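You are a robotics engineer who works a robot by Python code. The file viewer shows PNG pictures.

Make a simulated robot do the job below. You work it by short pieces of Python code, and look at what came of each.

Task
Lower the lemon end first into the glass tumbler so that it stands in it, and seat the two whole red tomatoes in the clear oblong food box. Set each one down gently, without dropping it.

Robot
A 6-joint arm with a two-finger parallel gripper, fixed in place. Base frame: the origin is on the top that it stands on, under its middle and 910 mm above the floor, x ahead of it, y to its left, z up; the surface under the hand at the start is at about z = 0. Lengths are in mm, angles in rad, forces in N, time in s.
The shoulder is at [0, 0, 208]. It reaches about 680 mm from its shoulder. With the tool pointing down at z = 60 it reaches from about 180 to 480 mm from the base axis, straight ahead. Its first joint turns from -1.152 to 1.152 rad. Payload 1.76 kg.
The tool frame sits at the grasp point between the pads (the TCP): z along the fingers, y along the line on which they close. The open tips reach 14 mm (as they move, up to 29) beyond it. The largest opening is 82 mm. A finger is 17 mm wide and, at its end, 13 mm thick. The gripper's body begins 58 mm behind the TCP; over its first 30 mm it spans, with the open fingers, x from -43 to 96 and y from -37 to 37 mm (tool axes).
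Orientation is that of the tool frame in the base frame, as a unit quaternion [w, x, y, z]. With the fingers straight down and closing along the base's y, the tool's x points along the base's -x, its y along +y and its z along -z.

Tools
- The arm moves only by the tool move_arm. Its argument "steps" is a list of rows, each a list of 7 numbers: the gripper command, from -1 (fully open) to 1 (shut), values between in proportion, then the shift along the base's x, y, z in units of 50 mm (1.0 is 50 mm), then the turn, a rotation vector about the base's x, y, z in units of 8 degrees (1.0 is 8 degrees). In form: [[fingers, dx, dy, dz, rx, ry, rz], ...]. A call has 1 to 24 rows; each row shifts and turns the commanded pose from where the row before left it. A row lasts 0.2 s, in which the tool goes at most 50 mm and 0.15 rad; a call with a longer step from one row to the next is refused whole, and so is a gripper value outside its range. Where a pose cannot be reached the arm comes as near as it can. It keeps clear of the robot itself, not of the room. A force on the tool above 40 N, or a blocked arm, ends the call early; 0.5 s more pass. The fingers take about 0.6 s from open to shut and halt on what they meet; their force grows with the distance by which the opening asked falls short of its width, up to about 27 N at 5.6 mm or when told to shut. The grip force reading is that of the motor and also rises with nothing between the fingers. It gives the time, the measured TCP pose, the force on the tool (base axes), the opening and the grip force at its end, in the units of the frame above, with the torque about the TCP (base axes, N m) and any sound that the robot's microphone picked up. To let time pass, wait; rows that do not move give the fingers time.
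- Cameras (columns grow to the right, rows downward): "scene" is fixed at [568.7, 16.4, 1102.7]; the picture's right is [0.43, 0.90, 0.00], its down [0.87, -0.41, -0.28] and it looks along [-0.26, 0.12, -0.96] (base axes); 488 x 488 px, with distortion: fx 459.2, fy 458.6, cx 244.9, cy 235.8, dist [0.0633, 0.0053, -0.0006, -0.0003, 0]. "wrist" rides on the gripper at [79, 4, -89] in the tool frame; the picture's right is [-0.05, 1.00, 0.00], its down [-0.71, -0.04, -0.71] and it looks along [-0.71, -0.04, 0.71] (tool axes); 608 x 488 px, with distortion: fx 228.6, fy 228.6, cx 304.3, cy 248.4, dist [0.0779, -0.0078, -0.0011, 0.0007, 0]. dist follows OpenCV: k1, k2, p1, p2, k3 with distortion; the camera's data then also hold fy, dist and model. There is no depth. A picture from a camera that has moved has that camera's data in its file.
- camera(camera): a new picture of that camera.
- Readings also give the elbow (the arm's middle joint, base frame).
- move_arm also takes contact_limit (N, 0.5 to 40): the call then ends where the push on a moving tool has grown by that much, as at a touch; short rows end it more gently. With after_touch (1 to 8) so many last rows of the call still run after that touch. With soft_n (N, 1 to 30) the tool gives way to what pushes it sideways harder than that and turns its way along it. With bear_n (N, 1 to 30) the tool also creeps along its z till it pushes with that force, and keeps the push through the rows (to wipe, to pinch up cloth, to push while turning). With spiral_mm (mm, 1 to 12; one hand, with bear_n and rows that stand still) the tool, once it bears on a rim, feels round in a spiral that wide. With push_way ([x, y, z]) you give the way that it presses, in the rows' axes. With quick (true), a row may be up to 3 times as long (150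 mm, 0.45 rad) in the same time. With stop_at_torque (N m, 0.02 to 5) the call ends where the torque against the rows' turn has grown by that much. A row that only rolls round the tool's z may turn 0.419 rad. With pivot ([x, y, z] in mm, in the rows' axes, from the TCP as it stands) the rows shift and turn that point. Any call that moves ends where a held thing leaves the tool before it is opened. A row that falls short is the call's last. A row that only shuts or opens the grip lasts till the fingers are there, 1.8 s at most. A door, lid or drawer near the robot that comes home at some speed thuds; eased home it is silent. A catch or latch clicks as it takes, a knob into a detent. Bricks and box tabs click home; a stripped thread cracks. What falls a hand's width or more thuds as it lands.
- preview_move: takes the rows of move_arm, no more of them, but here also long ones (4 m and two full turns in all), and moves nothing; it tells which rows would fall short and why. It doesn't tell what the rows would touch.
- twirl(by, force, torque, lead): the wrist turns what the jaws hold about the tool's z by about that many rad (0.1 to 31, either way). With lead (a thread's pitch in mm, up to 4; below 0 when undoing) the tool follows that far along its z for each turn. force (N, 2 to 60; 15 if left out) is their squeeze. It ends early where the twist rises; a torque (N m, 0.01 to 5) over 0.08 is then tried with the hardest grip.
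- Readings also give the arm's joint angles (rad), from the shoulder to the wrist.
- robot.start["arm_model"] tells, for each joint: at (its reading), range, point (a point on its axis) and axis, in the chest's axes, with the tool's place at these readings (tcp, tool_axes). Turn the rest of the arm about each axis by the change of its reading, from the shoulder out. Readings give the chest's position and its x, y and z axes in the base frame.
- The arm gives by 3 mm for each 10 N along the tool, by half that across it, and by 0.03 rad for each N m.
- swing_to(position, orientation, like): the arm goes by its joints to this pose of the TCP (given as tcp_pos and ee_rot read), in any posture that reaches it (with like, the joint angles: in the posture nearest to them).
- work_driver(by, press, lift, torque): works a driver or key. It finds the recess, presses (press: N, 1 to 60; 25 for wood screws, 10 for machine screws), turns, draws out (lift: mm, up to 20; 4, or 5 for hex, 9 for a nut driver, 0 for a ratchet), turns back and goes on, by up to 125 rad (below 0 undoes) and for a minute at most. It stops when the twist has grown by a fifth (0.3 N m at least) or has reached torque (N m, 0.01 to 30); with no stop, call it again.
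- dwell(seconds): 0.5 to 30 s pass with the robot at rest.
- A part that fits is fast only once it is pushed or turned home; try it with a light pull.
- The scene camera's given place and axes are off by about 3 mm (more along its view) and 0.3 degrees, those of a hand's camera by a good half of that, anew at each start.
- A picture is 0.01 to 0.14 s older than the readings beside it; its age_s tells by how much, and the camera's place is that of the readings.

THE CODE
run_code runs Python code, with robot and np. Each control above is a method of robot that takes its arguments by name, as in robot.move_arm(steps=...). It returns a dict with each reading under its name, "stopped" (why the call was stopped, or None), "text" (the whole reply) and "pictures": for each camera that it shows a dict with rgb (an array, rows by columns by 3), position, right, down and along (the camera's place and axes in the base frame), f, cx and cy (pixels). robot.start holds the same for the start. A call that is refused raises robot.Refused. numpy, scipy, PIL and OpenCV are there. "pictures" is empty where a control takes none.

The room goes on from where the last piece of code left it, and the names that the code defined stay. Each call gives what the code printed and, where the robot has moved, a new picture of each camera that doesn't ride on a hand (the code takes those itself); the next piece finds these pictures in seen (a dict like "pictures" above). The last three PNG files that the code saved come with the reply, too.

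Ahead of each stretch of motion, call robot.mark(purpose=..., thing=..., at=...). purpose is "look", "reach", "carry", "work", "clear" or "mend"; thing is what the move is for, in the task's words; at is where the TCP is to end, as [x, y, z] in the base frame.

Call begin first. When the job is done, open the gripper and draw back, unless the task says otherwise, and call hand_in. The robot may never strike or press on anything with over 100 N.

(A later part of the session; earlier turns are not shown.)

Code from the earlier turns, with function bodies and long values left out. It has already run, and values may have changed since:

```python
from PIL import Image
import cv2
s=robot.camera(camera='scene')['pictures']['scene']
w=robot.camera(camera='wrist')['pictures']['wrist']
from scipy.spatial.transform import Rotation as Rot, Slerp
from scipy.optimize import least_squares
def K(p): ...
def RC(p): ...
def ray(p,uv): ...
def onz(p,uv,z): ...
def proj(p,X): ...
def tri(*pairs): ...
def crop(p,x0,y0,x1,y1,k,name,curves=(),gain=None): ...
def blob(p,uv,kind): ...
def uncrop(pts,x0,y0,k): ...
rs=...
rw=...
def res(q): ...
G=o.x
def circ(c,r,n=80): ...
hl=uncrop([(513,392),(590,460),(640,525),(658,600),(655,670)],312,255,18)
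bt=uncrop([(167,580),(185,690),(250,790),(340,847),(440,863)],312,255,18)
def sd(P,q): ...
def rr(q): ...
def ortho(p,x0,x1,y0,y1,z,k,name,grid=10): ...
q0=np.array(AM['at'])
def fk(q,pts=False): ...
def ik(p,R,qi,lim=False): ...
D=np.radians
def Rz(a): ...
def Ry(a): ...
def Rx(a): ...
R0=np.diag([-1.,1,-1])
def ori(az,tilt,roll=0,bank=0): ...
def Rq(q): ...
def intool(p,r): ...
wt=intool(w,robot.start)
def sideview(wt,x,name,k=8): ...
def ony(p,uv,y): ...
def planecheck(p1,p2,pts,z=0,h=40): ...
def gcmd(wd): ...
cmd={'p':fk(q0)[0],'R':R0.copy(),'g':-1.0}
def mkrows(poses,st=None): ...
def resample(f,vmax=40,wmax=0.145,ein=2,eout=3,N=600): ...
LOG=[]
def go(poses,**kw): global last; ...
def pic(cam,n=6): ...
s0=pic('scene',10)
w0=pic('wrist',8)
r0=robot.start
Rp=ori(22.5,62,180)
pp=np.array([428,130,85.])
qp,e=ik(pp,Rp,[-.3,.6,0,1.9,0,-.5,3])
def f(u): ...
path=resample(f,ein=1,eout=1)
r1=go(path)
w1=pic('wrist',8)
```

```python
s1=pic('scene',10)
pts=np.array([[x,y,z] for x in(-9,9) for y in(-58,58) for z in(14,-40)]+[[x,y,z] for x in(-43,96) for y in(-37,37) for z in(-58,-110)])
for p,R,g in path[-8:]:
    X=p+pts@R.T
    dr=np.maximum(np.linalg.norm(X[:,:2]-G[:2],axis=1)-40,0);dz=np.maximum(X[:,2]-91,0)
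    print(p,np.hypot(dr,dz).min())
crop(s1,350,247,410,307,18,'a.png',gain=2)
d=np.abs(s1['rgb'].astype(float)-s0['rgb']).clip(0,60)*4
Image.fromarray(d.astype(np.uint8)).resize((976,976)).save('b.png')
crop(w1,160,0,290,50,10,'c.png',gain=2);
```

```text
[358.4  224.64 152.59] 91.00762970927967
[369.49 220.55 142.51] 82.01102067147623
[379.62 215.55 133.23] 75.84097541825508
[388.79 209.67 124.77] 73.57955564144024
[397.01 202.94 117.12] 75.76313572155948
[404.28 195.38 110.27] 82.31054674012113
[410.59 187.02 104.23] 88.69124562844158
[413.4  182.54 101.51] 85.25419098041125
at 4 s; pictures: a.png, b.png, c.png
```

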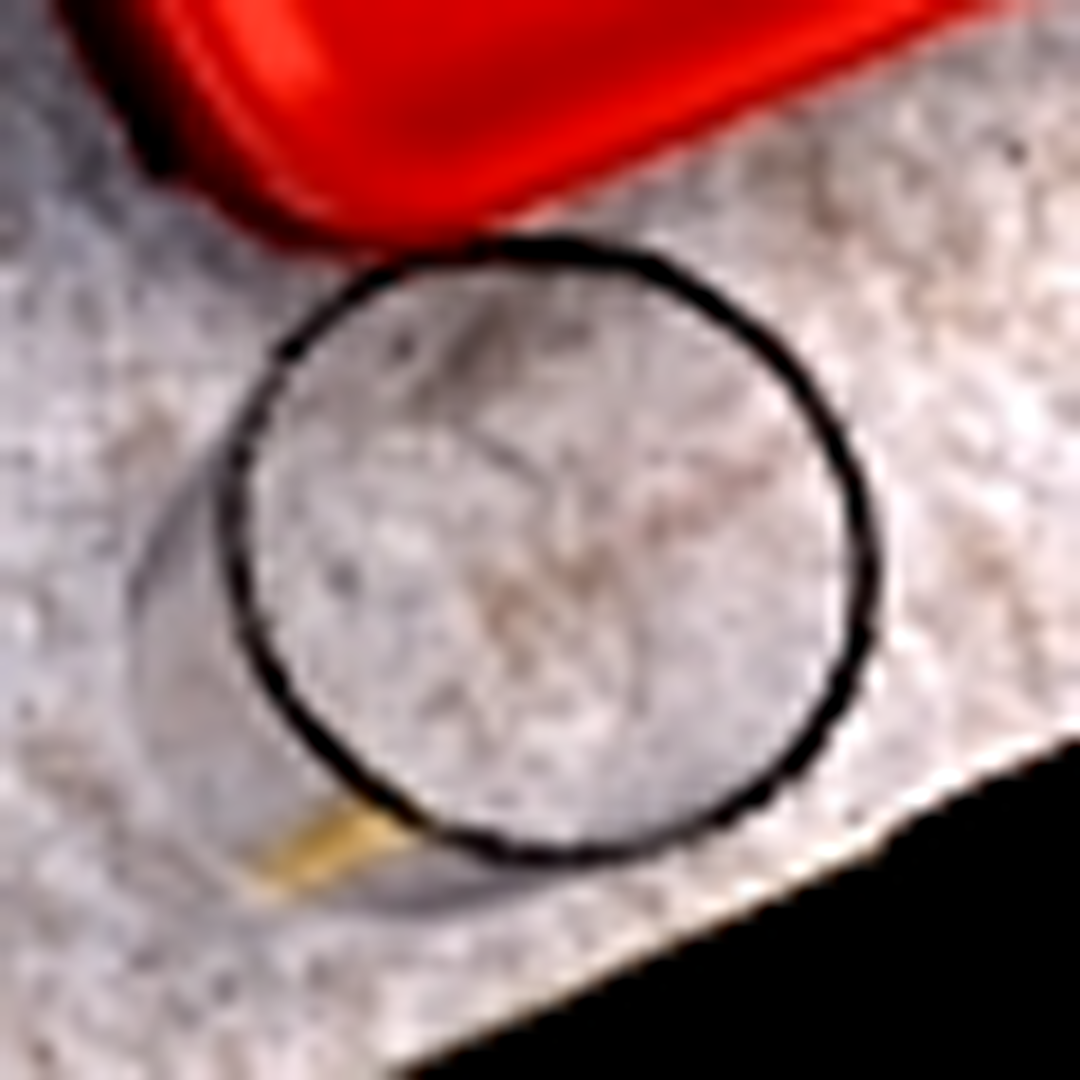

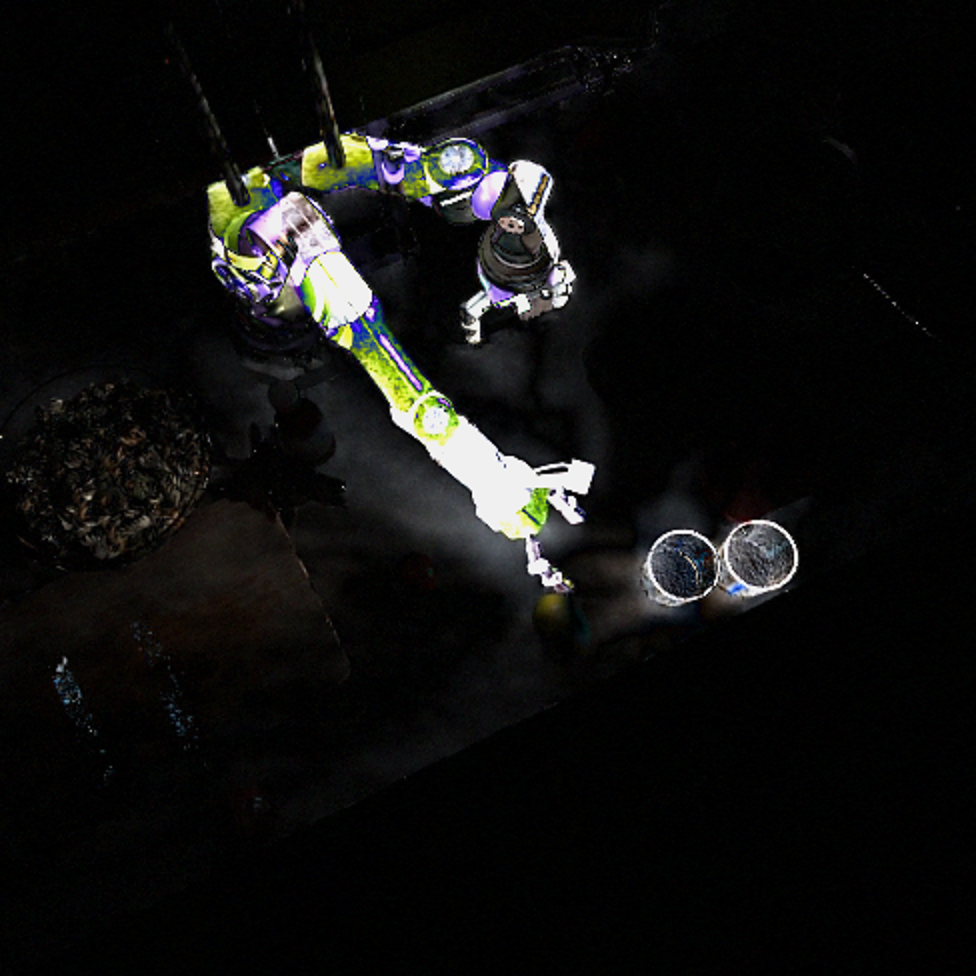

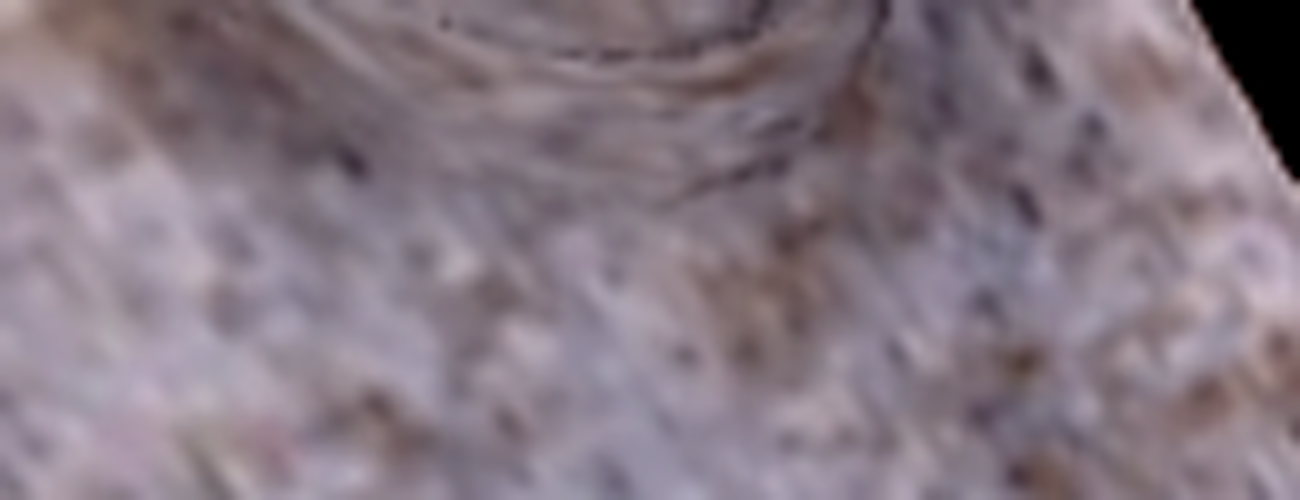

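```python
def matches(p1,p2,pts,z=0,h=32,thr=.7):
    out=[]
    for x,y in pts:
        ims=[];ok=True
        for p in(p1,p2):
            X,Y=np.meshgrid(np.arange(x-h,x+h,.5),np.arange(y-h,y+h,.5))
            uv=proj(p,np.c_[X.ravel(),Y.ravel(),np.full(X.size,z)]).reshape(*X.shape,2).astype(np.float32)
            c=uv[24:-24,24:-24]
            if c.min()<0 or c[...,0].max()>p['rgb'].shape[1]-1 or c[...,1].max()>p['rgb'].shape[0]-1 or (np.array([x,y,z])-p['position'])@p['along']<30: ok=False;break
            g=cv2.remap(p['rgb'].astype(np.float32).mean(2),uv[...,0],uv[...,1],cv2.INTER_CUBIC)
            ims.append(cv2.GaussianBlur(g,(0,0),3)-cv2.GaussianBlur(g,(0,0),12))
        if not ok or max(i.std() for i in ims)>7: continue
        m=cv2.matchTemplate(ims[0],ims[1][24:-24,24:-24],cv2.TM_CCOEFF_NORMED);_,v,_,l=cv2.minMaxLoc(m)
        if v<thr or min(l)<1 or max(l)>47: continue
        i,j=l;sub=lambda a,b,c:(a-c)/(2*(a-2*b+c))
        d=(np.array([i+sub(*m[j,i-1:i+2]),j+sub(*m[j-1:j+2,i])])-24)*.5
        out.append((proj(p1,[x+d[0],y+d[1],z])[0],proj(p2,[x,y,z])[0]))
    return np.array(out)
grid=[(x,y) for x in range(180,540,40) for y in range(-200,600,40)]
m0=matches(s0,w0,grid,thr=.85);m1=matches(s0,w1,grid,thr=.85);print(len(m0),len(m1))
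def adj(p,x):
    o=dict(p);C=RC(p);U,_,V=np.linalg.svd(C);C=U@V
    o['position']=p['position']+x[:3]@C;C=Rot.from_rotvec(D(x[3:6])).as_matrix()@C
    o['right'],o['down'],o['along']=C;return o
def res(x):
    S=adj(s0,x[:6]);r=[]
    for m,p in((m0,w0),(m1,w1)):
        r.append((onz(S,m[:,0],x[12])-onz(adj(p,x[6:12]),m[:,1],x[12]))[:,:2].ravel()/.4)
    return np.r_[np.concatenate(r),x/np.array([3,3,5,.3,.3,.3,1.7,1.7,2.5,.17,.17,.17,1])]
o=least_squares(res,np.zeros(13),loss='soft_l1');CAL=o.x;print(CAL,np.std(o.fun)*.4)
S0=adj(s0,CAL[:6]);S1=adj(s1,CAL[:6]);W0=adj(w0,CAL[6:12]);W1=adj(w1,CAL[6:12])
o=least_squares(lambda q:np.concatenate([np.linalg.norm(onz(p,r,q[2])[:,:2]-q[:2],axis=1)-q[3] for p,r in((S0,rs),(W0,rw))]),G);G0=o.x;print('old glass',G0)
from scipy.ndimage import map_coordinates
def rimfit(S,c,z):
    g=S['rgb'].astype(float).mean(2);q=np.array([c[0],c[1],38.8])
    for it in range(3):
        P=[];prof=[]
        for t in np.linspace(0,2*np.pi,72,endpoint=False):
            r=np.arange(q[2]-7,q[2]+7,.1);X=np.c_[q[0]+r*np.cos(t),q[1]+r*np.sin(t),np.full(len(r),z)]
            v=map_coordinates(g,proj(S,X)[:,::-1].T,order=3);P.append(X[v.argmin(),:2]);prof.append(v[:140])
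        P=np.array(P);q=least_squares(lambda q:np.linalg.norm(P-q[:2],axis=1)-q[2],q,loss='cauchy',f_scale=.5).x
    return q,np.median(prof,0)[::5]
print(rimfit(S0,G0,G0[2]))
q,pr=rimfit(S1,onz(S1,[(380,277.3)],G0[2])[0],G0[2]);print(q,pr);G1=np.array([q[0],q[1],G0[2],q[2]])
print(np.hypot(*G1[:2]),np.degrees(np.arctan2(G1[1],G1[0])))
for nm,pts in [('outer',[(420,165),(520,195),(680,197),(790,158),(860,75),(882,10)]),('inner',[(445,22),(540,48),(630,55),(720,42),(765,10)]),('mid',[(380,70),(480,80),(600,92),(700,90),(780,62)])]:
    for z in(0,5,10,15,20): print(nm,z,np.linalg.norm(onz(W1,uncrop(pts,160,0,10),z)[:,:2]-G1[:2],axis=1))
for z in (0,5,10,15,20): print(z,np.linalg.norm(onz(S0,hl,z)[:,:2]-G0[:2],axis=1))
print(np.linalg.norm(onz(S0,bt,0)[:,:2]-G0[:2],axis=1))
crop(w1,305,170,405,270,10,'a.png');crop(w0,320,220,390,300,14,'b.png',gain=2.5);
```

```text
81 16
[-3.36 -0.48 -4.68 -0.07 -0.16  0.01 -0.29 -0.52 -2.89  0.32 -0.02 -0.19 -0.54] 2.2551376929533355
old glass [487.37 294.08  90.31  39.08]
(array([487.1 , 293.42,  38.64]), array([152.06, 151.98, 152.37, 153.34, 154.96, 157.67, 159.84, 159.34, 154.14, 144.94, 131.03, 111.44,  94.46,  81.67,  78.36,  83.59,  96.54,
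       111.4 , 131.86, 146.7 , 161.11, 165.87, 167.12, 165.35, 162.73, 160.03, 158.37, 157.48]))
[513.16 376.59  38.73] [160.39 159.32 157.52 157.59 159.34 161.39 163.9  163.63 155.99 142.93 126.5  107.03  93.11  78.6   70.28  73.64  87.64 103.27 121.03 137.57 147.97
 154.29 156.54 156.07 155.21 153.43 152.53 152.6 ]
636.515014031044 36.273598034481644
outer 0 [35.15 34.65 34.1  34.47 34.23 33.83]
outer 5 [39.41 38.97 38.03 37.6  36.29 35.14]
outer 10 [43.69 43.3  42.06 41.01 38.83 37.07]
outer 15 [47.97 47.62 46.16 44.62 41.77 39.52]
outer 20 [52.27 51.95 50.32 48.4  45.03 42.4 ]
inner 0 [23.87 23.63 24.22 25.86 26.54]
inner 5 [28.42 28.15 28.32 29.12 29.09]
inner 10 [32.98 32.69 32.57 32.74 32.16]
inner 15 [37.54 37.24 36.91 36.61 35.63]
inner 20 [42.11 41.81 41.32 40.67 39.38]
mid 0 [29.81 27.08 26.45 27.78 29.41]
mid 5 [34.1  31.58 30.74 31.43 32.17]
mid 10 [38.42 36.09 35.1  35.3  35.35]
mid 15 [42.78 40.59 39.5  39.34 38.85]
mid 20 [47.16 45.1  43.93 43.5  42.59]
0 [35.35 34.07 34.67 33.91 33.37]
5 [33.97 32.59 33.27 32.7  32.44]
10 [32.59 31.12 31.87 31.51 31.53]
15 [31.23 29.64 30.48 30.35 30.67]
20 [29.87 28.17 29.1  29.21 29.85]
[32.53 31.77 31.94 32.25 32.58]
at 4 s; pictures: a.png, b.png
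```

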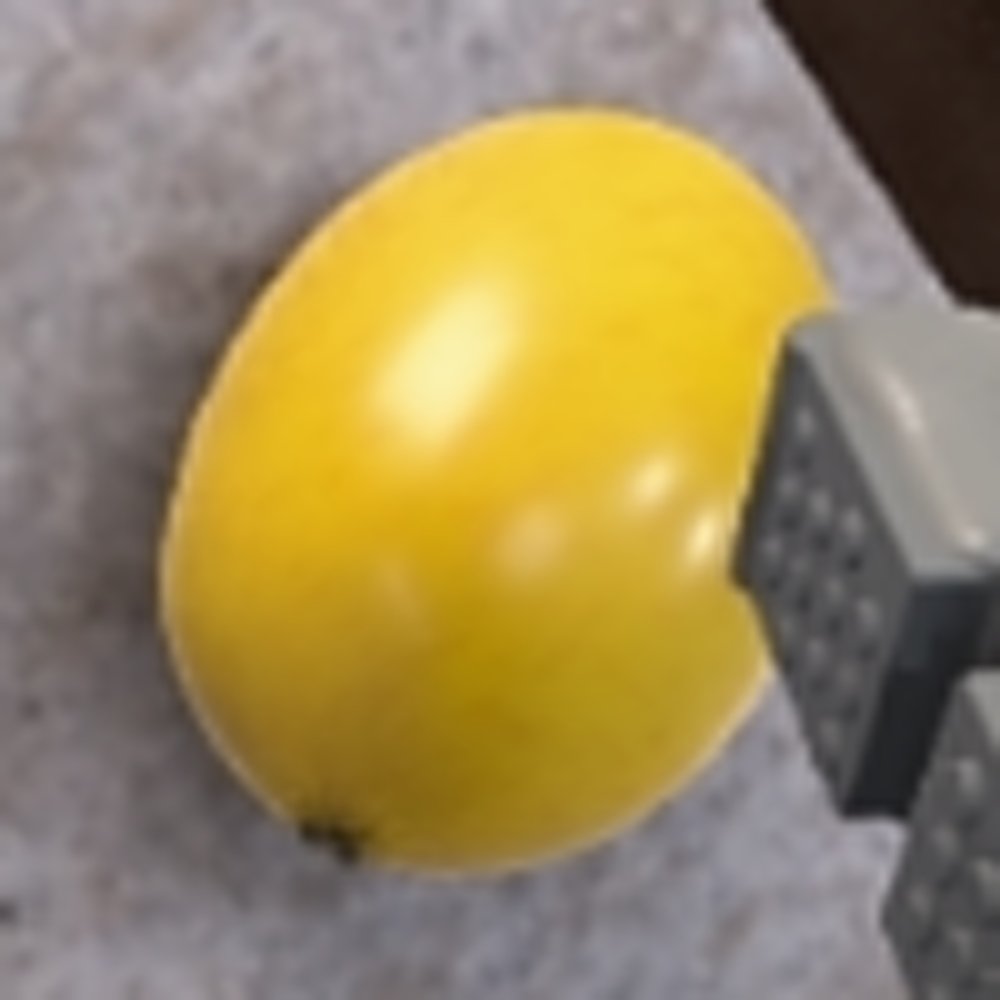

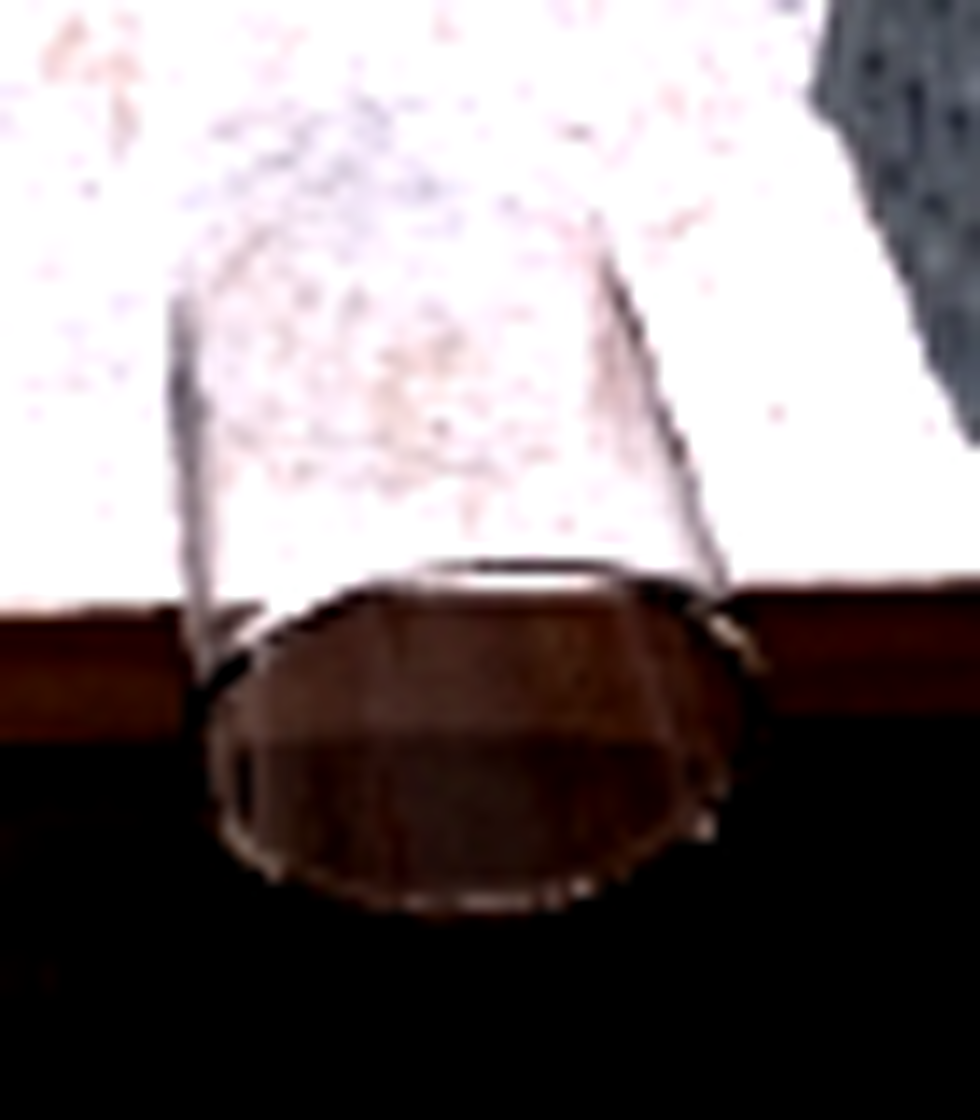

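```python
def mres(S,W,m): return (onz(S,m[:,0],0)-onz(W,m[:,1],0))[:,:2]
grid=[(x,y) for x in range(180,540,25) for y in range(-200,600,25)]
m0=matches(S0,W0,grid,thr=.88);m1=matches(S0,W1,grid,thr=.88)
m0=m0[np.linalg.norm(mres(S0,W0,m0),axis=1)<2];m1=m1[np.linalg.norm(mres(S0,W1,m1),axis=1)<2];print(len(m0),len(m1))
MS=[(m0,w0),(m1,w1)]
def calib():
    n=len(MS)
    def res(x):
        S=adj(s0,x[:6]);r=[]
        for i,(m,p) in enumerate(MS):
            r.append((onz(S,m[:,0],x[12])-onz(adj(p,x[6:12]+x[13+6*i:19+6*i]),m[:,1],x[12]))[:,:2].ravel()/.4)
        return np.r_[np.concatenate(r),x/np.array([3,3,5,.3,.3,.3,1.7,1.7,2.5,.17,.17,.17,.7]+[.7,.7,.7,.12,.12,.12]*n)]
    o=least_squares(res,np.zeros(13+6*n),loss='soft_l1');x=o.x;print(x[:13],x[13:].reshape(-1,6),np.std(o.fun)*.4)
    return x,[adj(p,x[6:12]+x[13+6*i:19+6*i]) for i,(m,p) in enumerate(MS)]
CAL,(W0,W1)=calib();S0=adj(s0,CAL[:6]);S1=adj(s1,CAL[:6])
o=least_squares(lambda q:np.concatenate([np.linalg.norm(onz(p,r,q[2])[:,:2]-q[:2],axis=1)-q[3] for p,r in((S0,rs),(W0,rw))]),G);G0=o.x;print('old glass',G0)
q,pr=rimfit(S1,G1,G0[2]);G1=np.array([q[0],q[1],G0[2],q[2]]);print(G1)
def blob2(p,uv,thr=45):
    a=cv2.resize(p['rgb'],None,fx=4,fy=4,interpolation=cv2.INTER_CUBIC).astype(np.float32)
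    y=(a[...,0]+a[...,1])/2-a[...,2]
    mx=cv2.dilate(y,np.ones((17,17)));m=(y>0.45*mx)&(mx>thr)
    n,l=cv2.connectedComponents(m.astype(np.uint8));u,v=int(uv[0]*4),int(uv[1]*4)
    ls=l[v-12:v+12,u-12:u+12].ravel(); i=np.bincount(ls[ls>0]).argmax()
    c=max(cv2.findContours((l==i).astype(np.uint8),cv2.RETR_EXTERNAL,cv2.CHAIN_APPROX_NONE)[0],key=len)[:,0,:]
    return (c+0.5)/4-0.5
cS=blob2(S0,(281,312))[::5];c0=blob2(W0,(281,250))[::5];c1=blob2(W1,(355,220))[::6];c1=c1[~((c1[:,0]>376)&(c1[:,1]>198)&(c1[:,1]<239))]
def rad(x,sh): 
    a1,a2,b,n1,n2,k1,k2=sh
    u=np.where(x<0,-x/a1,x/a2).clip(0,1)
    return b*np.maximum(1-u**np.where(x<0,n1,n2),0)**np.where(x<0,k1,k2)
def axis(az,el): return np.array([np.cos(D(az))*np.cos(D(el)),np.sin(D(az))*np.cos(D(el)),np.sin(D(el))])
def silres(p,c,cen,ax,sh):
    d=ray(p,c);cd=cen-p['position'];cd=cd/np.linalg.norm(cd)
    n0=d-cd;n0-=d*(n0*d).sum(1)[:,None];n0/=np.linalg.norm(n0,axis=1)[:,None];t0=np.cross(d,n0)
    an=np.linspace(-.7,.7,57);N=n0[:,None]*np.cos(an)[None,:,None]+t0[:,None]*np.sin(an)[None,:,None]
    xs=np.r_[-sh[0]*np.sin(np.linspace(np.pi/2,0,40)),sh[1]*np.sin(np.linspace(0,np.pi/2,40))];r=rad(xs,sh)
    ca=np.cos(np.linspace(np.pi,0,400));H=(ca[:,None]*xs+np.sqrt(1-ca**2)[:,None]*r).max(1)
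    return (N@(p['position']-cen)-np.interp(N@ax,ca,H)).max(1)
VIEWS=[(S0,cS,.6),(W0,c0,.5),(W1,c1,1)]
def lemfit():
    f=lambda x:np.r_[np.concatenate([wt*silres(p,c,x[:3],axis(*x[3:5]),x[5:]) for p,c,wt in VIEWS]),(x[8:]-[2,2,.55,.7])*1]
    o=least_squares(f,[483,148,28,13,0,39,44,28.5,2,2,.55,.7],loss='soft_l1',f_scale=.4);print(o.x,o.fun.std());return o.x
LM=lemfit()
for x in range(-30,-12,2): print(x,2*rad(np.array(x*1.),LM[5:]),(rad(np.array(x+.5),LM[5:])-rad(np.array(x-.5),LM[5:])))
print('stem',tri((W0,uncrop([(283,275)],260,228,20)[0]),(W1,uncrop([(335,842)],305,170,10)[0]),(S0,proj(s,[446,138.5,27])[0])))
azG=np.degrees(np.arctan2(G1[1],G1[0]))
for t in (46,48,50,52):
    R=ori(azG,t);p=np.array([*G1[:2],78])-27*R[:,2]-8.5*R[:,0]
    print(t,p,*ik(p,R,[-.5,.8,0,1.,0,0,0]),*ik(p+[0,0,90],R,[-.5,.8,0,1.,0,0,0]))
for az in(13,18,22):
  for bank in(0,10,20):
    R=ori(az,41,180,bank);p=np.array([462,143,28])-27*R[:,2]-8.5*R[:,0]
    print(az,bank,p,*ik(p,R,[-.3,.8,0,1.4,0,-.5,3]))
```

```text
181 41
[-3.81 -1.52 -1.66  0.   -0.19  0.17 -0.49 -0.05 -2.23  0.15 -0.07 -0.07 -0.27] [[-0.04  0.    0.44  0.11 -0.04  0.02]
 [-0.04 -0.01 -0.73 -0.02  0.01 -0.06]] 0.1569281094808226
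old glass [486.67 294.32  90.42  38.94]
[512.17 376.69  90.42  38.64]
code11:30: RuntimeWarning: divide by zero encountered in power
  return b*np.maximum(1-u**np.where(x<0,n1,n2),0)**np.where(x<0,k1,k2)
code11:37: RuntimeWarning: invalid value encountered in multiply
  ca=np.cos(np.linspace(np.pi,0,400));H=(ca[:,None]*xs+np.sqrt(1-ca**2)[:,None]*r).max(1)
[481.43 148.76  27.35  15.1  -12.75  36.37  47.02  28.41   2.4    2.73   0.56   1.05] 0.2332373968076657
-30 32.559920703068556 1.2421718347624662
-28 37.053694932789014 1.0186892348413004
-26 40.778708001432825 0.8517088038239358
-24 43.90903998689076 0.7184785150594948
-22 46.55420207548457 0.6075676970776165
-20 48.789278891230566 0.5125111536468339
-18 50.669096391965056 0.4293534991938053
-16 52.23575347599763 0.3555469248520957
-14 53.52302260143314 0.28940356168826753
stem (array([445.66, 138.21,  34.75]), [array([0.1, 0.1]), array([-0.1, -0.1]), array([-0.1,  0. ])])
46 [501.28 368.68 102.87] [-0.63  1.4   0.    0.21  0.    0.73 -0.  ] 0.28740830698831576 [-0.63  1.23  0.    0.21  0.    0.87 -0.  ] 11.036522097230527
48 [500.59 368.17 102.38] [-0.63  1.25  0.    0.51  0.    0.54 -0.  ] 4.4635805848967225e-13 [-0.63  1.23  0.    0.21  0.    0.85 -0.  ] 5.946379265859013
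50 [499.91 367.67 101.87] [-0.63  1.2   0.    0.63  0.    0.43 -0.  ] 4.444427455158018e-13 [-0.63  1.24  0.    0.21  0.    0.82 -0.  ] 0.9066092291580365
52 [499.25 367.18 101.32] [-0.63  1.16  0.    0.73  0.    0.34  0.  ] 2.2285012440252026e-13 [-0.63  1.09  0.    0.5   0.    0.64 -0.  ] 2.172516066972533e-13
13 0 [438.49 137.57  42.8 ] [-0.35  0.67  0.    1.83  0.08 -0.06  3.24] 9.421304582570005e-13
13 10 [439.07 135.07  42.58] [-0.23  0.67  0.    1.84 -0.13 -0.09  3.25] 1.1927663161125615e-12
13 20 [439.63 132.64  41.91] [-0.11  0.7   0.    1.82 -0.34 -0.1   3.25] 9.192990771264528e-12
18 0 [439.05 135.54  42.8 ] [-0.29  0.66  0.    1.83 -0.02 -0.07  3.12] 8.790728446207666e-13
18 10 [439.85 133.1   42.58] [-0.17  0.68  0.    1.82 -0.22 -0.06  3.14] 1.5098812289704751e-12
18 20 [440.62 130.73  41.91] [-0.07  0.73  0.    1.78 -0.42 -0.04  3.16] 1.0809199925890593e-12
22 0 [439.63 133.96  42.8 ] [-0.25  0.67  0.    1.83 -0.09 -0.06  3.03] 1.156785704049856e-12
22 10 [440.59 131.58  42.58] [-0.13  0.69  0.    1.79 -0.29 -0.03  3.05] 8.075481949179958e-13
22 20 [441.52 129.27  41.91] [-0.03  0.75  0.    1.74 -0.49  0.01  3.09] 2.2641711291739798e-13
at 4 s; pictures: none, as the robot has not moved
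```

```python
import warnings;warnings.filterwarnings('ignore')
from scipy.optimize import brentq
def lemF(X,cen,ax,sh):
    d=X-cen;x=d@ax;return np.linalg.norm(d-x*ax)-float(rad(np.array(x),sh))
def chord(M,y,cen,ax,sh):
    out=[]
    for sg in(1,-1):
        t=brentq(lambda t:lemF(M+sg*t*y,cen,ax,sh),0,40);X=M+sg*t*y
        n=np.array([lemF(X+e*.05,cen,ax,sh)-lemF(X-e*.05,cen,ax,sh) for e in np.eye(3)]);n/=np.linalg.norm(n)
        out+=[t,np.tan(np.arccos(abs(n@y)))]
    return np.array(out)
def grasp(az,tl,bank,wd,tip=26.2):
    cen,ax,sh=LM[:3],axis(*LM[3:5]),LM[5:]
    R=ori(az,tl,180,bank);y=R[:,1]
    x=brentq(lambda x:chord(cen+x*ax,y,cen,ax,sh)[[0,2]].sum()-wd,-30,-10)
    c=chord(cen+x*ax,y,cen,ax,sh);M=cen+x*ax+y*(c[0]-c[2])/2
    return M-tip*R[:,2]-8.5*R[:,0],R,x,c,M
for az,bank in[(26,0),(27,0),(28,0),(26,-5),(26,-10),(27,-10),(25,-20),(28,10),(30,10)]:
    p,R,x,c,M=grasp(az,33,bank,47.2);a=R.T@axis(*LM[3:5])
    print(az,bank,p,round(x,1),c,'lemon in tool',np.degrees([np.arctan2(a[0],a[2]),np.arcsin(a[1])]),ik(p,R,[-.3,.8,0,1.4,0,-.5,3])[0])
```

```text
26 0 [442.78 131.5   49.51] -21.8 [26.2   0.62 21.    0.56] lemon in tool [44.02 10.63] [-0.22  0.68  0.    1.68 -0.13  0.22  2.97]
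27 0 [443.03 130.94  49.53] -21.9 [26.45  0.63 20.75  0.55] lemon in tool [43.98 11.61] [-0.21  0.68  0.    1.68 -0.14  0.22  2.95]
28 0 [443.3  130.39  49.54] -22.0 [26.7   0.64 20.5   0.55] lemon in tool [43.93 12.58] [-0.2   0.68  0.    1.67 -0.16  0.23  2.94]
26 -5 [442.06 133.15  49.63] -21.7 [25.9   0.62 21.3   0.56] lemon in tool [43.16  9.47] [-0.28  0.67  0.    1.7  -0.02  0.19  2.95]
26 -10 [441.32 134.81  49.56] -21.7 [25.6   0.61 21.6   0.56] lemon in tool [42.4   8.24] [-0.34  0.67  0.    1.71  0.08  0.17  2.94]
27 -10 [441.53 134.24  49.62] -21.7 [25.83  0.62 21.37  0.56] lemon in tool [42.19  9.19] [-0.33  0.66  0.    1.71  0.07  0.17  2.92]
25 -20 [439.7  138.66  48.79] -21.5 [24.73  0.6  22.47  0.57] lemon in tool [41.59  4.71] [-0.47  0.69  0.    1.71  0.31  0.13  2.93]
28 10 [444.76 127.24  48.69] -22.2 [27.25  0.65 19.95  0.55] lemon in tool [46.3  14.64] [-0.09  0.73  0.    1.6  -0.37  0.29  3.  ]
30 10 [445.39 126.2   48.64] -22.4 [27.78  0.66 19.42  0.55] lemon in tool [46.55 16.58] [-0.08  0.75  0.    1.58 -0.4   0.31  2.97]
at 4 s; pictures: none, as the robot has not moved
```

```python
for az,tl,bank in[(24,28,-15),(25,28,-15),(23,27,-20),(24,27,-20),(25,27,-20),(22,26,-25)]:
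    p,R,x,c,M=grasp(az,tl,bank,47.2);a=R.T@axis(*LM[3:5])
    low=min((p+R@[xx,yy,24])[2] for xx in(-8.5,8.5) for yy in(-44,44))
    print(az,bank,p,round(x,1),c,np.degrees([np.arctan2(a[0],a[2]),np.arcsin(a[1])]),ik(p,R,[-.3,.8,0,1.4,0,-.5,3])[0],ik(p-30*R[:,2],R,[-.3,.8,0,1.4,0,-.5,3])[0][6].round(3),round(low,1))
```

```text
24 -15 [441.52 138.68  50.91] -21.5 [24.82  0.6  22.38  0.57] [47.33  5.09] [-0.43  0.71  0.    1.61  0.25  0.32  2.95] 2.953 15.2
25 -15 [441.66 138.13  50.98] -21.6 [25.05  0.6  22.15  0.56] [47.04  6.02] [-0.42  0.7   0.    1.61  0.24  0.31  2.93] 2.936 15.3
23 -20 [440.93 141.23  50.64] -21.5 [24.29  0.59 22.91  0.57] [48.31  2.9 ] [-0.5   0.74  0.    1.57  0.38  0.34  2.94] 2.944 11.9
24 -20 [441.03 140.68  50.72] -21.5 [24.51  0.59 22.69  0.57] [47.95  3.8 ] [-0.49  0.73  0.    1.58  0.36  0.33  2.92] 2.929 11.9
25 -20 [441.14 140.14  50.8 ] -21.5 [24.73  0.6  22.47  0.57] [47.59  4.71] [-0.48  0.73  0.    1.59  0.35  0.32  2.91] 2.914 12.0
22 -25 [440.41 143.76  50.13] -21.5 [23.78  0.58 23.42  0.58] [49.54  0.74] [-0.56  0.79  0.    1.52  0.51  0.37  2.92] 2.925 8.6
at 4 s; pictures: none, as the robot has not moved
```

```python
pg,Rg,x,c,M=grasp(23.5,27,-20,47.2)
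def bez(P,u):
    P=[np.array(p,float) for p in P]
    while len(P)>1: P=[a+(b-a)*u for a,b in zip(P[:-1],P[1:])]
    return P[0]
def rint(Ra,Rb,u): return Rot.from_rotvec(Rot.from_matrix(Rb@Ra.T).as_rotvec()*np.clip(u,0,1)).as_matrix()@Ra
pa=pg-28*Rg[:,2];p_,R_=cmd['p'].copy(),cmd['R'].copy()
f=lambda u:(bez([p_,pg-50*Rg[:,2],pa],u),rint(R_,Rg,u),gcmd(62))
path=resample(f,vmax=18,wmax=.12,ein=1,eout=1)
for p,R,g in path: print(p,ik(p,R,[-.3,.8,0,1.4,0,-.5,3])[0],p+R@[8.5,35,22],p+R@[8.5,-35,22])
t=robot.preview_move(steps=mkrows(path+[(pg,Rg,gcmd(62))]))['text'];print(t)
if t.startswith('every'):
    robot.mark(purpose='reach',thing='lemon',at=pg.tolist())
    r2=go(path);w2=pic('wrist',8)
    Image.fromarray(w2['rgb']).resize((1216,976),Image.LANCZOS).save('w.png')
```

```text
[413.59 176.67  99.95] [-0.34  0.46  0.    1.96 -0.11 -0.09  2.5 ] [455.05 169.4  103.01] [405.21 211.49  77.62]
[414.44 166.36  96.43] [-0.38  0.46  0.    1.94 -0.01 -0.03  2.6 ] [455.05 155.01  98.06] [408.66 201.33  73.51]
[415.91 157.97  92.39] [-0.41  0.47  0.    1.91  0.09  0.04  2.69] [455.22 142.62  92.73] [412.7  192.8   68.77]
[417.99 151.5   87.83] [-0.45  0.5   0.    1.86  0.18  0.12  2.78] [455.55 132.26  87.04] [417.3  185.92  63.41]
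[420.7  146.95  82.74] [-0.48  0.54  0.    1.79  0.27  0.21  2.85] [456.07 124.    80.99] [422.43 180.68  57.44]
[424.02 144.31  77.13] [-0.51  0.6   0.    1.7   0.35  0.32  2.91] [456.82 117.86  74.61] [428.06 177.1   50.87]
[425.92 143.71  74.12] [-0.52  0.64  0.    1.65  0.39  0.37  2.94] [457.29 115.61  71.3 ] [431.06 175.94  47.36]
every row is in reach
time_s: 5.8
tcp_pos: [425.0, 143.4, 74.9]
ee_rot: [0.119, 0.93, 0.232, 0.261]
contact_force: [-0.6, 0.1, 0.3]
moment: [0.01, 0.03, 0.02]
grip_width: 61.8
gripper_force: 0.0
joint angles: [-0.524, 0.634, 0.0, 1.649, 0.391, 0.37, 2.939]
elbow: [135.4, 78.0, 379.4]
joints allow a turn about the tool's z of: [0.0, -5.934]
chest position: [0.4, 0.3, 207.4]
chest axes: [[1.0, 0.0, 0.0], [0.0, 1.0, 0.0], [0.0, 0.0, 1.0]]
cmd [425.92 143.71  74.12] fk [425.39 143.41  73.88] rot err [ 0.08 -0.19 -0.3 ]
at 6 s; pictures: scene, w.png
```

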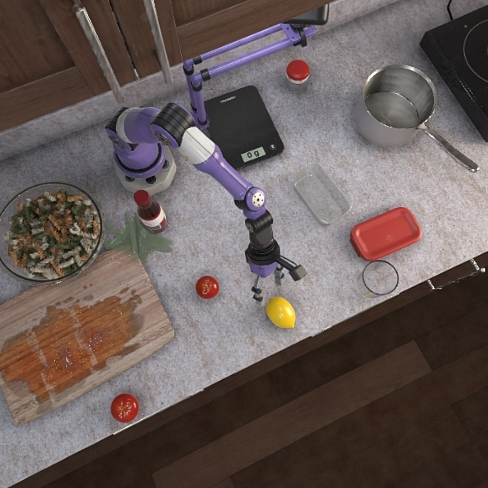

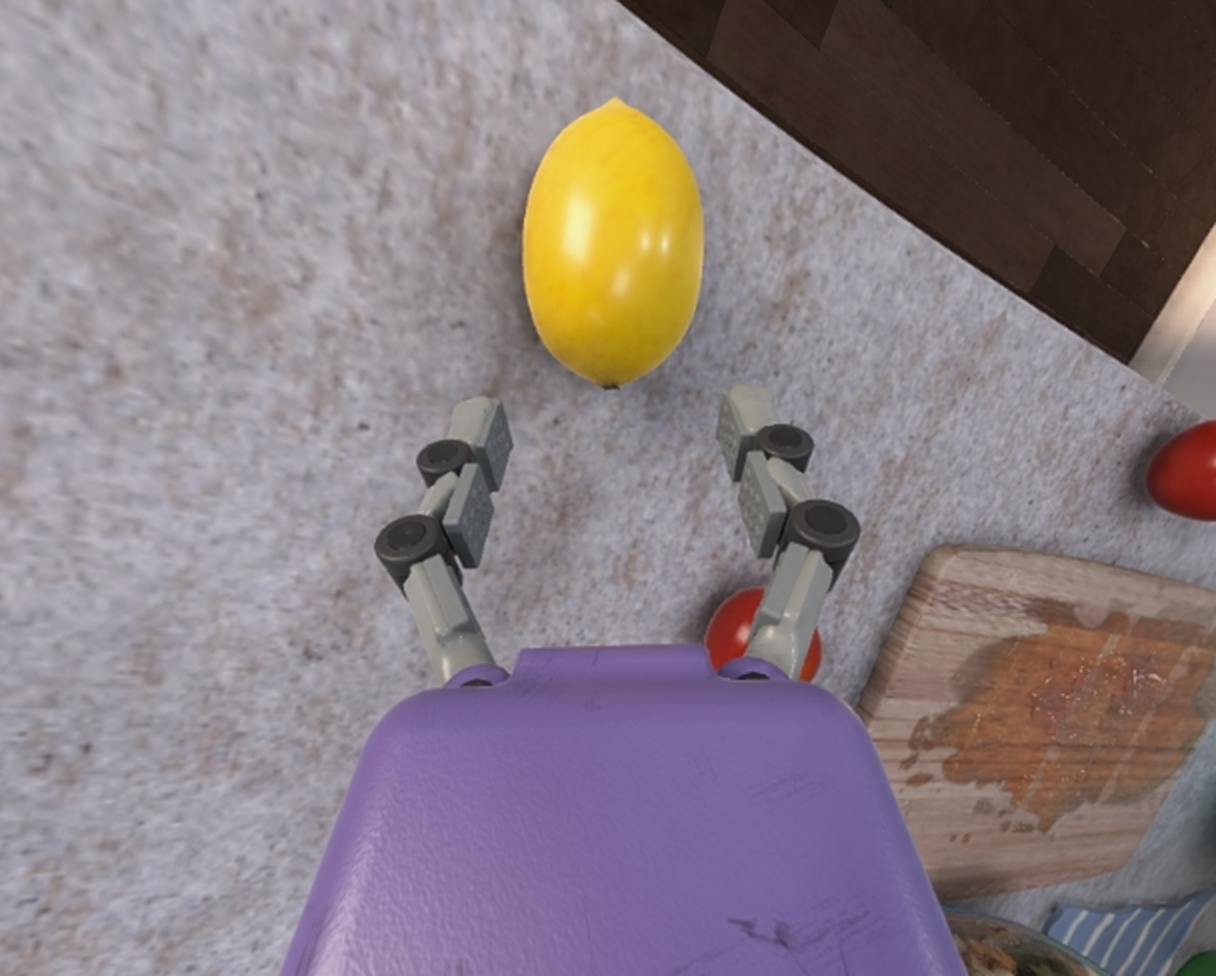

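```python
W2=adj(w2,CAL[6:12])
m2=matches(S0,W2,grid,thr=.88);e=np.linalg.norm(mres(S0,W2,m2),axis=1);print(len(m2),np.median(e));m2=m2[e<2.5]
MS.append((m2,w2))
CAL,(W0,W1,W2)=calib();S0=adj(s0,CAL[:6]);S1=adj(s1,CAL[:6])
c2=blob2(W2,(305,120))[::8]
VIEWS=[(S0,cS,.6),(W0,c0,.5),(W1,c1,1),(W2,c2,1)];LM=lemfit()
print('stem',tri((W0,uncrop([(283,275)],260,228,20)[0]),(W1,uncrop([(335,842)],305,170,10)[0]),(W2,(305.3,192.5))))
print('nipple',tri((W2,(307.3,48.5)),(S0,proj(s,[528,159,27])[0])))
def fkr(r):
    p,R=fk(np.array(r['joint angles']));return {'tcp_pos':p,'ee_rot':np.roll(Rot.from_matrix(R).as_quat(),1)}
np.set_printoptions(precision=3)
for Wi,r in((W0,r0),(W1,r1),(W2,r2)):
    a=intool(Wi,fkr(r));b=intool(Wi,r);print(a['position'],a['along'],a['right'],'|',b['position'],b['along'])
np.set_printoptions(precision=2)
sideview(intool(W2,fkr(r2)),8.5,'a.png');sideview(intool(W0,fkr(r0)),8.5,'b.png');
print(grasp(23.5,27,-20,47.2))
```

```text
54 0.9903734989563626
[-4.06 -0.87 -0.02  0.   -0.2   0.14 -0.72  0.18 -0.94  0.17 -0.11 -0.06 -0.21] [[-0.1   0.04  0.21  0.09  0.03 -0.02]
 [ 0.61 -0.12 -1.51 -0.05  0.02 -0.12]
 [-0.65  0.11  0.42  0.04 -0.15  0.09]] 0.15183480578323125
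[483.45 148.74  27.34  14.41 -12.47  39.45  46.16  28.43   2.7    2.69   0.67   1.22] 0.24421515420700524
stem (array([446.22, 137.58,  34.25]), [array([ 0., -0.]), array([-0. , -0.1]), array([0.2, 0.1])])
nipple (array([526.82, 160.72,  18.07]), [array([-0.2, -0.4]), array([-0.1, -0. ])])
[ 79.56    3.834 -89.771] [-0.709 -0.034  0.704] [-0.052  0.999 -0.004] | [ 79.28    5.179 -89.302] [-0.711 -0.036  0.702]
[ 79.312   2.583 -90.544] [-0.709 -0.037  0.705] [-0.055  0.998 -0.003] | [ 78.918   1.875 -90.63 ] [-0.708 -0.037  0.706]
[ 79.345   2.562 -91.594] [-0.707 -0.036  0.706] [-0.054  0.999 -0.003] | [ 79.391   2.257 -90.377] [-0.709 -0.035  0.705]
(array([441.23, 140.57,  51.03]), array([[ 0.76,  0.37,  0.54],
       [ 0.5 , -0.86, -0.1 ],
       [ 0.43,  0.34, -0.84]]), -23.351518708362914, array([24.59,  0.6 , 22.61,  0.58]), array([461.74, 142.22,  32.72]))
at 6 s; pictures: a.png, b.png
```

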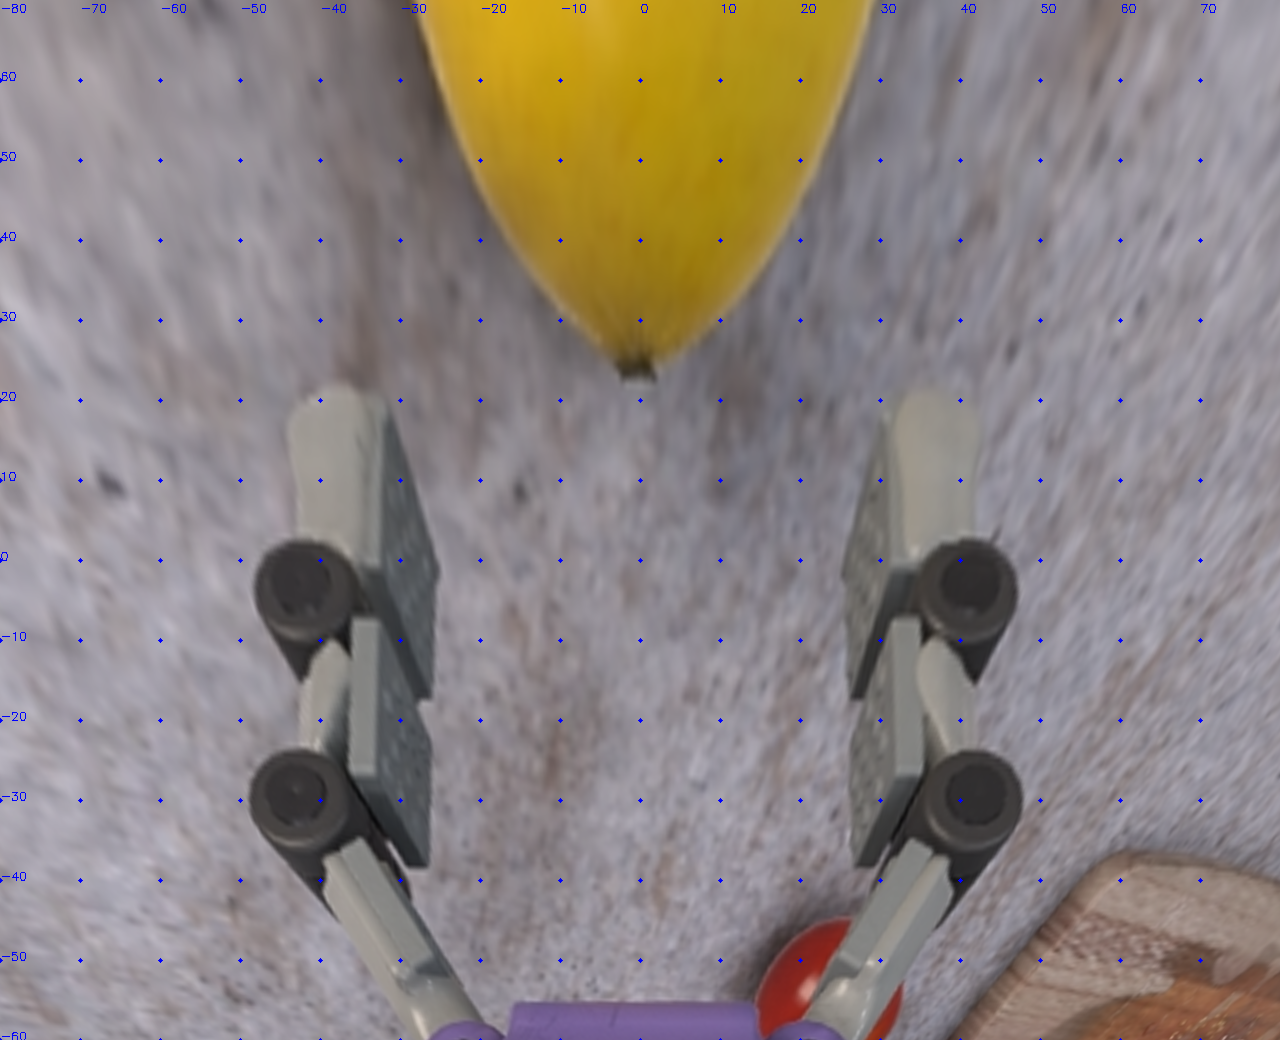

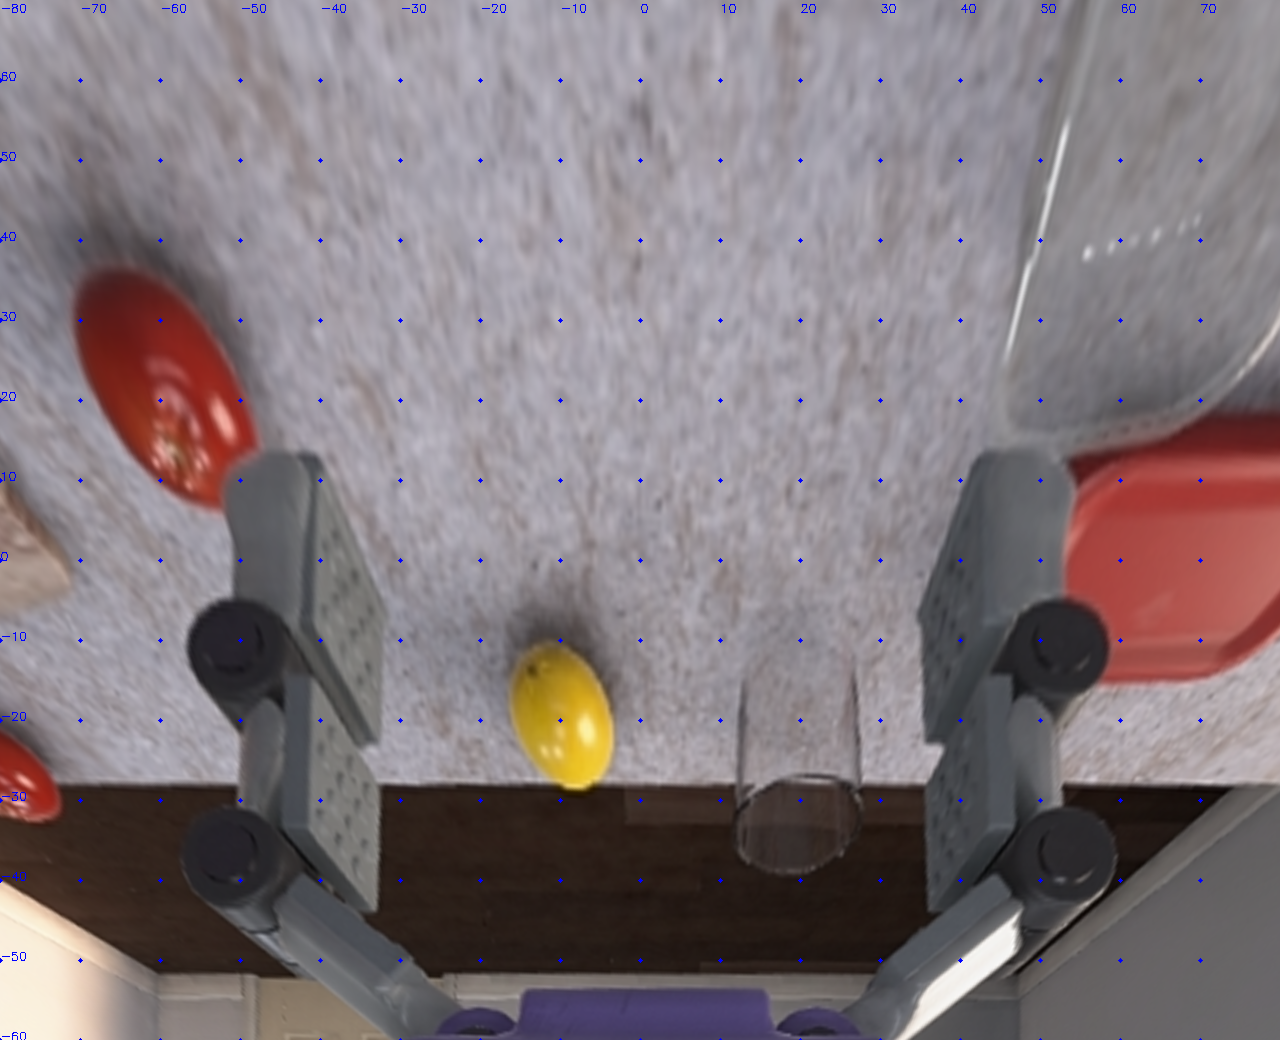

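```python
_,Rg,x,c,M=grasp(23.8,27,-20,47.6)
pg=M-Rg@[8.5,-.6,23.8]+[.5,.3,.25];print(pg,c)
p_,R_=cmd['p'].copy(),cmd['R'].copy()
robot.mark(purpose='reach',thing='lemon',at=pg.tolist())
r3=go([(p_+(pg-p_)*u,rint(R_,Rg,u),gcmd(56)) for u in(.3,.65,.9,1)])
w3=pic('wrist',8)
W3=adj(w3,CAL[6:12])
m3=matches(S0,W3,grid,thr=.88);e=np.linalg.norm(mres(S0,W3,m3),axis=1);print(len(m3),np.median(e));m3=m3[e<2.5]
MS.append((m3,w3))
CAL,(W0,W1,W2,W3)=calib();S0=adj(s0,CAL[:6]);S1=adj(s1,CAL[:6])
VIEWS=[(S0,cS,.6),(W0,c0,.5),(W1,c1,1),(W2,c2,1)];LM=lemfit()
pf,Rf=fk(np.array(r3['joint angles']))
print('M in tool',Rf.T@(grasp(23.8,27,-20,47.6)[4]-pf),intool(W3,fkr(r3))['position'])
sideview(intool(W3,fkr(r3)),8.5,'a.png');Image.fromarray(w3['rgb']).resize((1216,976),Image.LANCZOS).save('w.png')
```

```text
[443.6  140.06  49.42] [24.83  0.58 22.77  0.56]
time_s: 7.0
tcp_pos: [444.1, 139.4, 49.3]
ee_rot: [0.117, 0.928, 0.237, 0.261]
contact_force: [0.1, -0.2, -0.4]
moment: [0.02, 0.02, -0.01]
grip_width: 55.5
gripper_force: 0.1
joint angles: [-0.485, 0.745, 0.0, 1.566, 0.363, 0.333, 2.92]
elbow: [152.4, 80.6, 361.9]
joints allow a turn about the tool's z of: [0.0, -5.934]
chest position: [0.4, 0.3, 207.4]
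chest axes: [[1.0, 0.0, 0.0], [0.0, 1.0, 0.0], [0.0, 0.0, 1.0]]
cmd [443.6  140.06  49.42] fk [443.6  139.41  49.5 ] rot err [ 0.11 -0.13  0.05]
37 1.6699238427044907
[-4.13 -0.98 -1.13 -0.   -0.2   0.15 -0.77  0.21 -1.56  0.18 -0.13 -0.06 -0.24] [[-0.1  -0.02  0.3   0.08  0.04 -0.  ]
 [ 0.62 -0.06 -1.1  -0.07  0.04 -0.1 ]
 [-0.57  0.17  0.91  0.03 -0.14  0.11]
 [-0.04 -0.05 -0.39  0.03 -0.04 -0.03]] 0.14570280944437114
[483.32 148.68  27.36  14.43 -12.48  39.36  46.34  28.46   2.68   2.7    0.67   1.22] 0.24433891466812144
M in tool [ 8.07 -1.19 23.72] [ 79.86   2.27 -91.72]
at 7 s; pictures: scene, a.png, w.png
```

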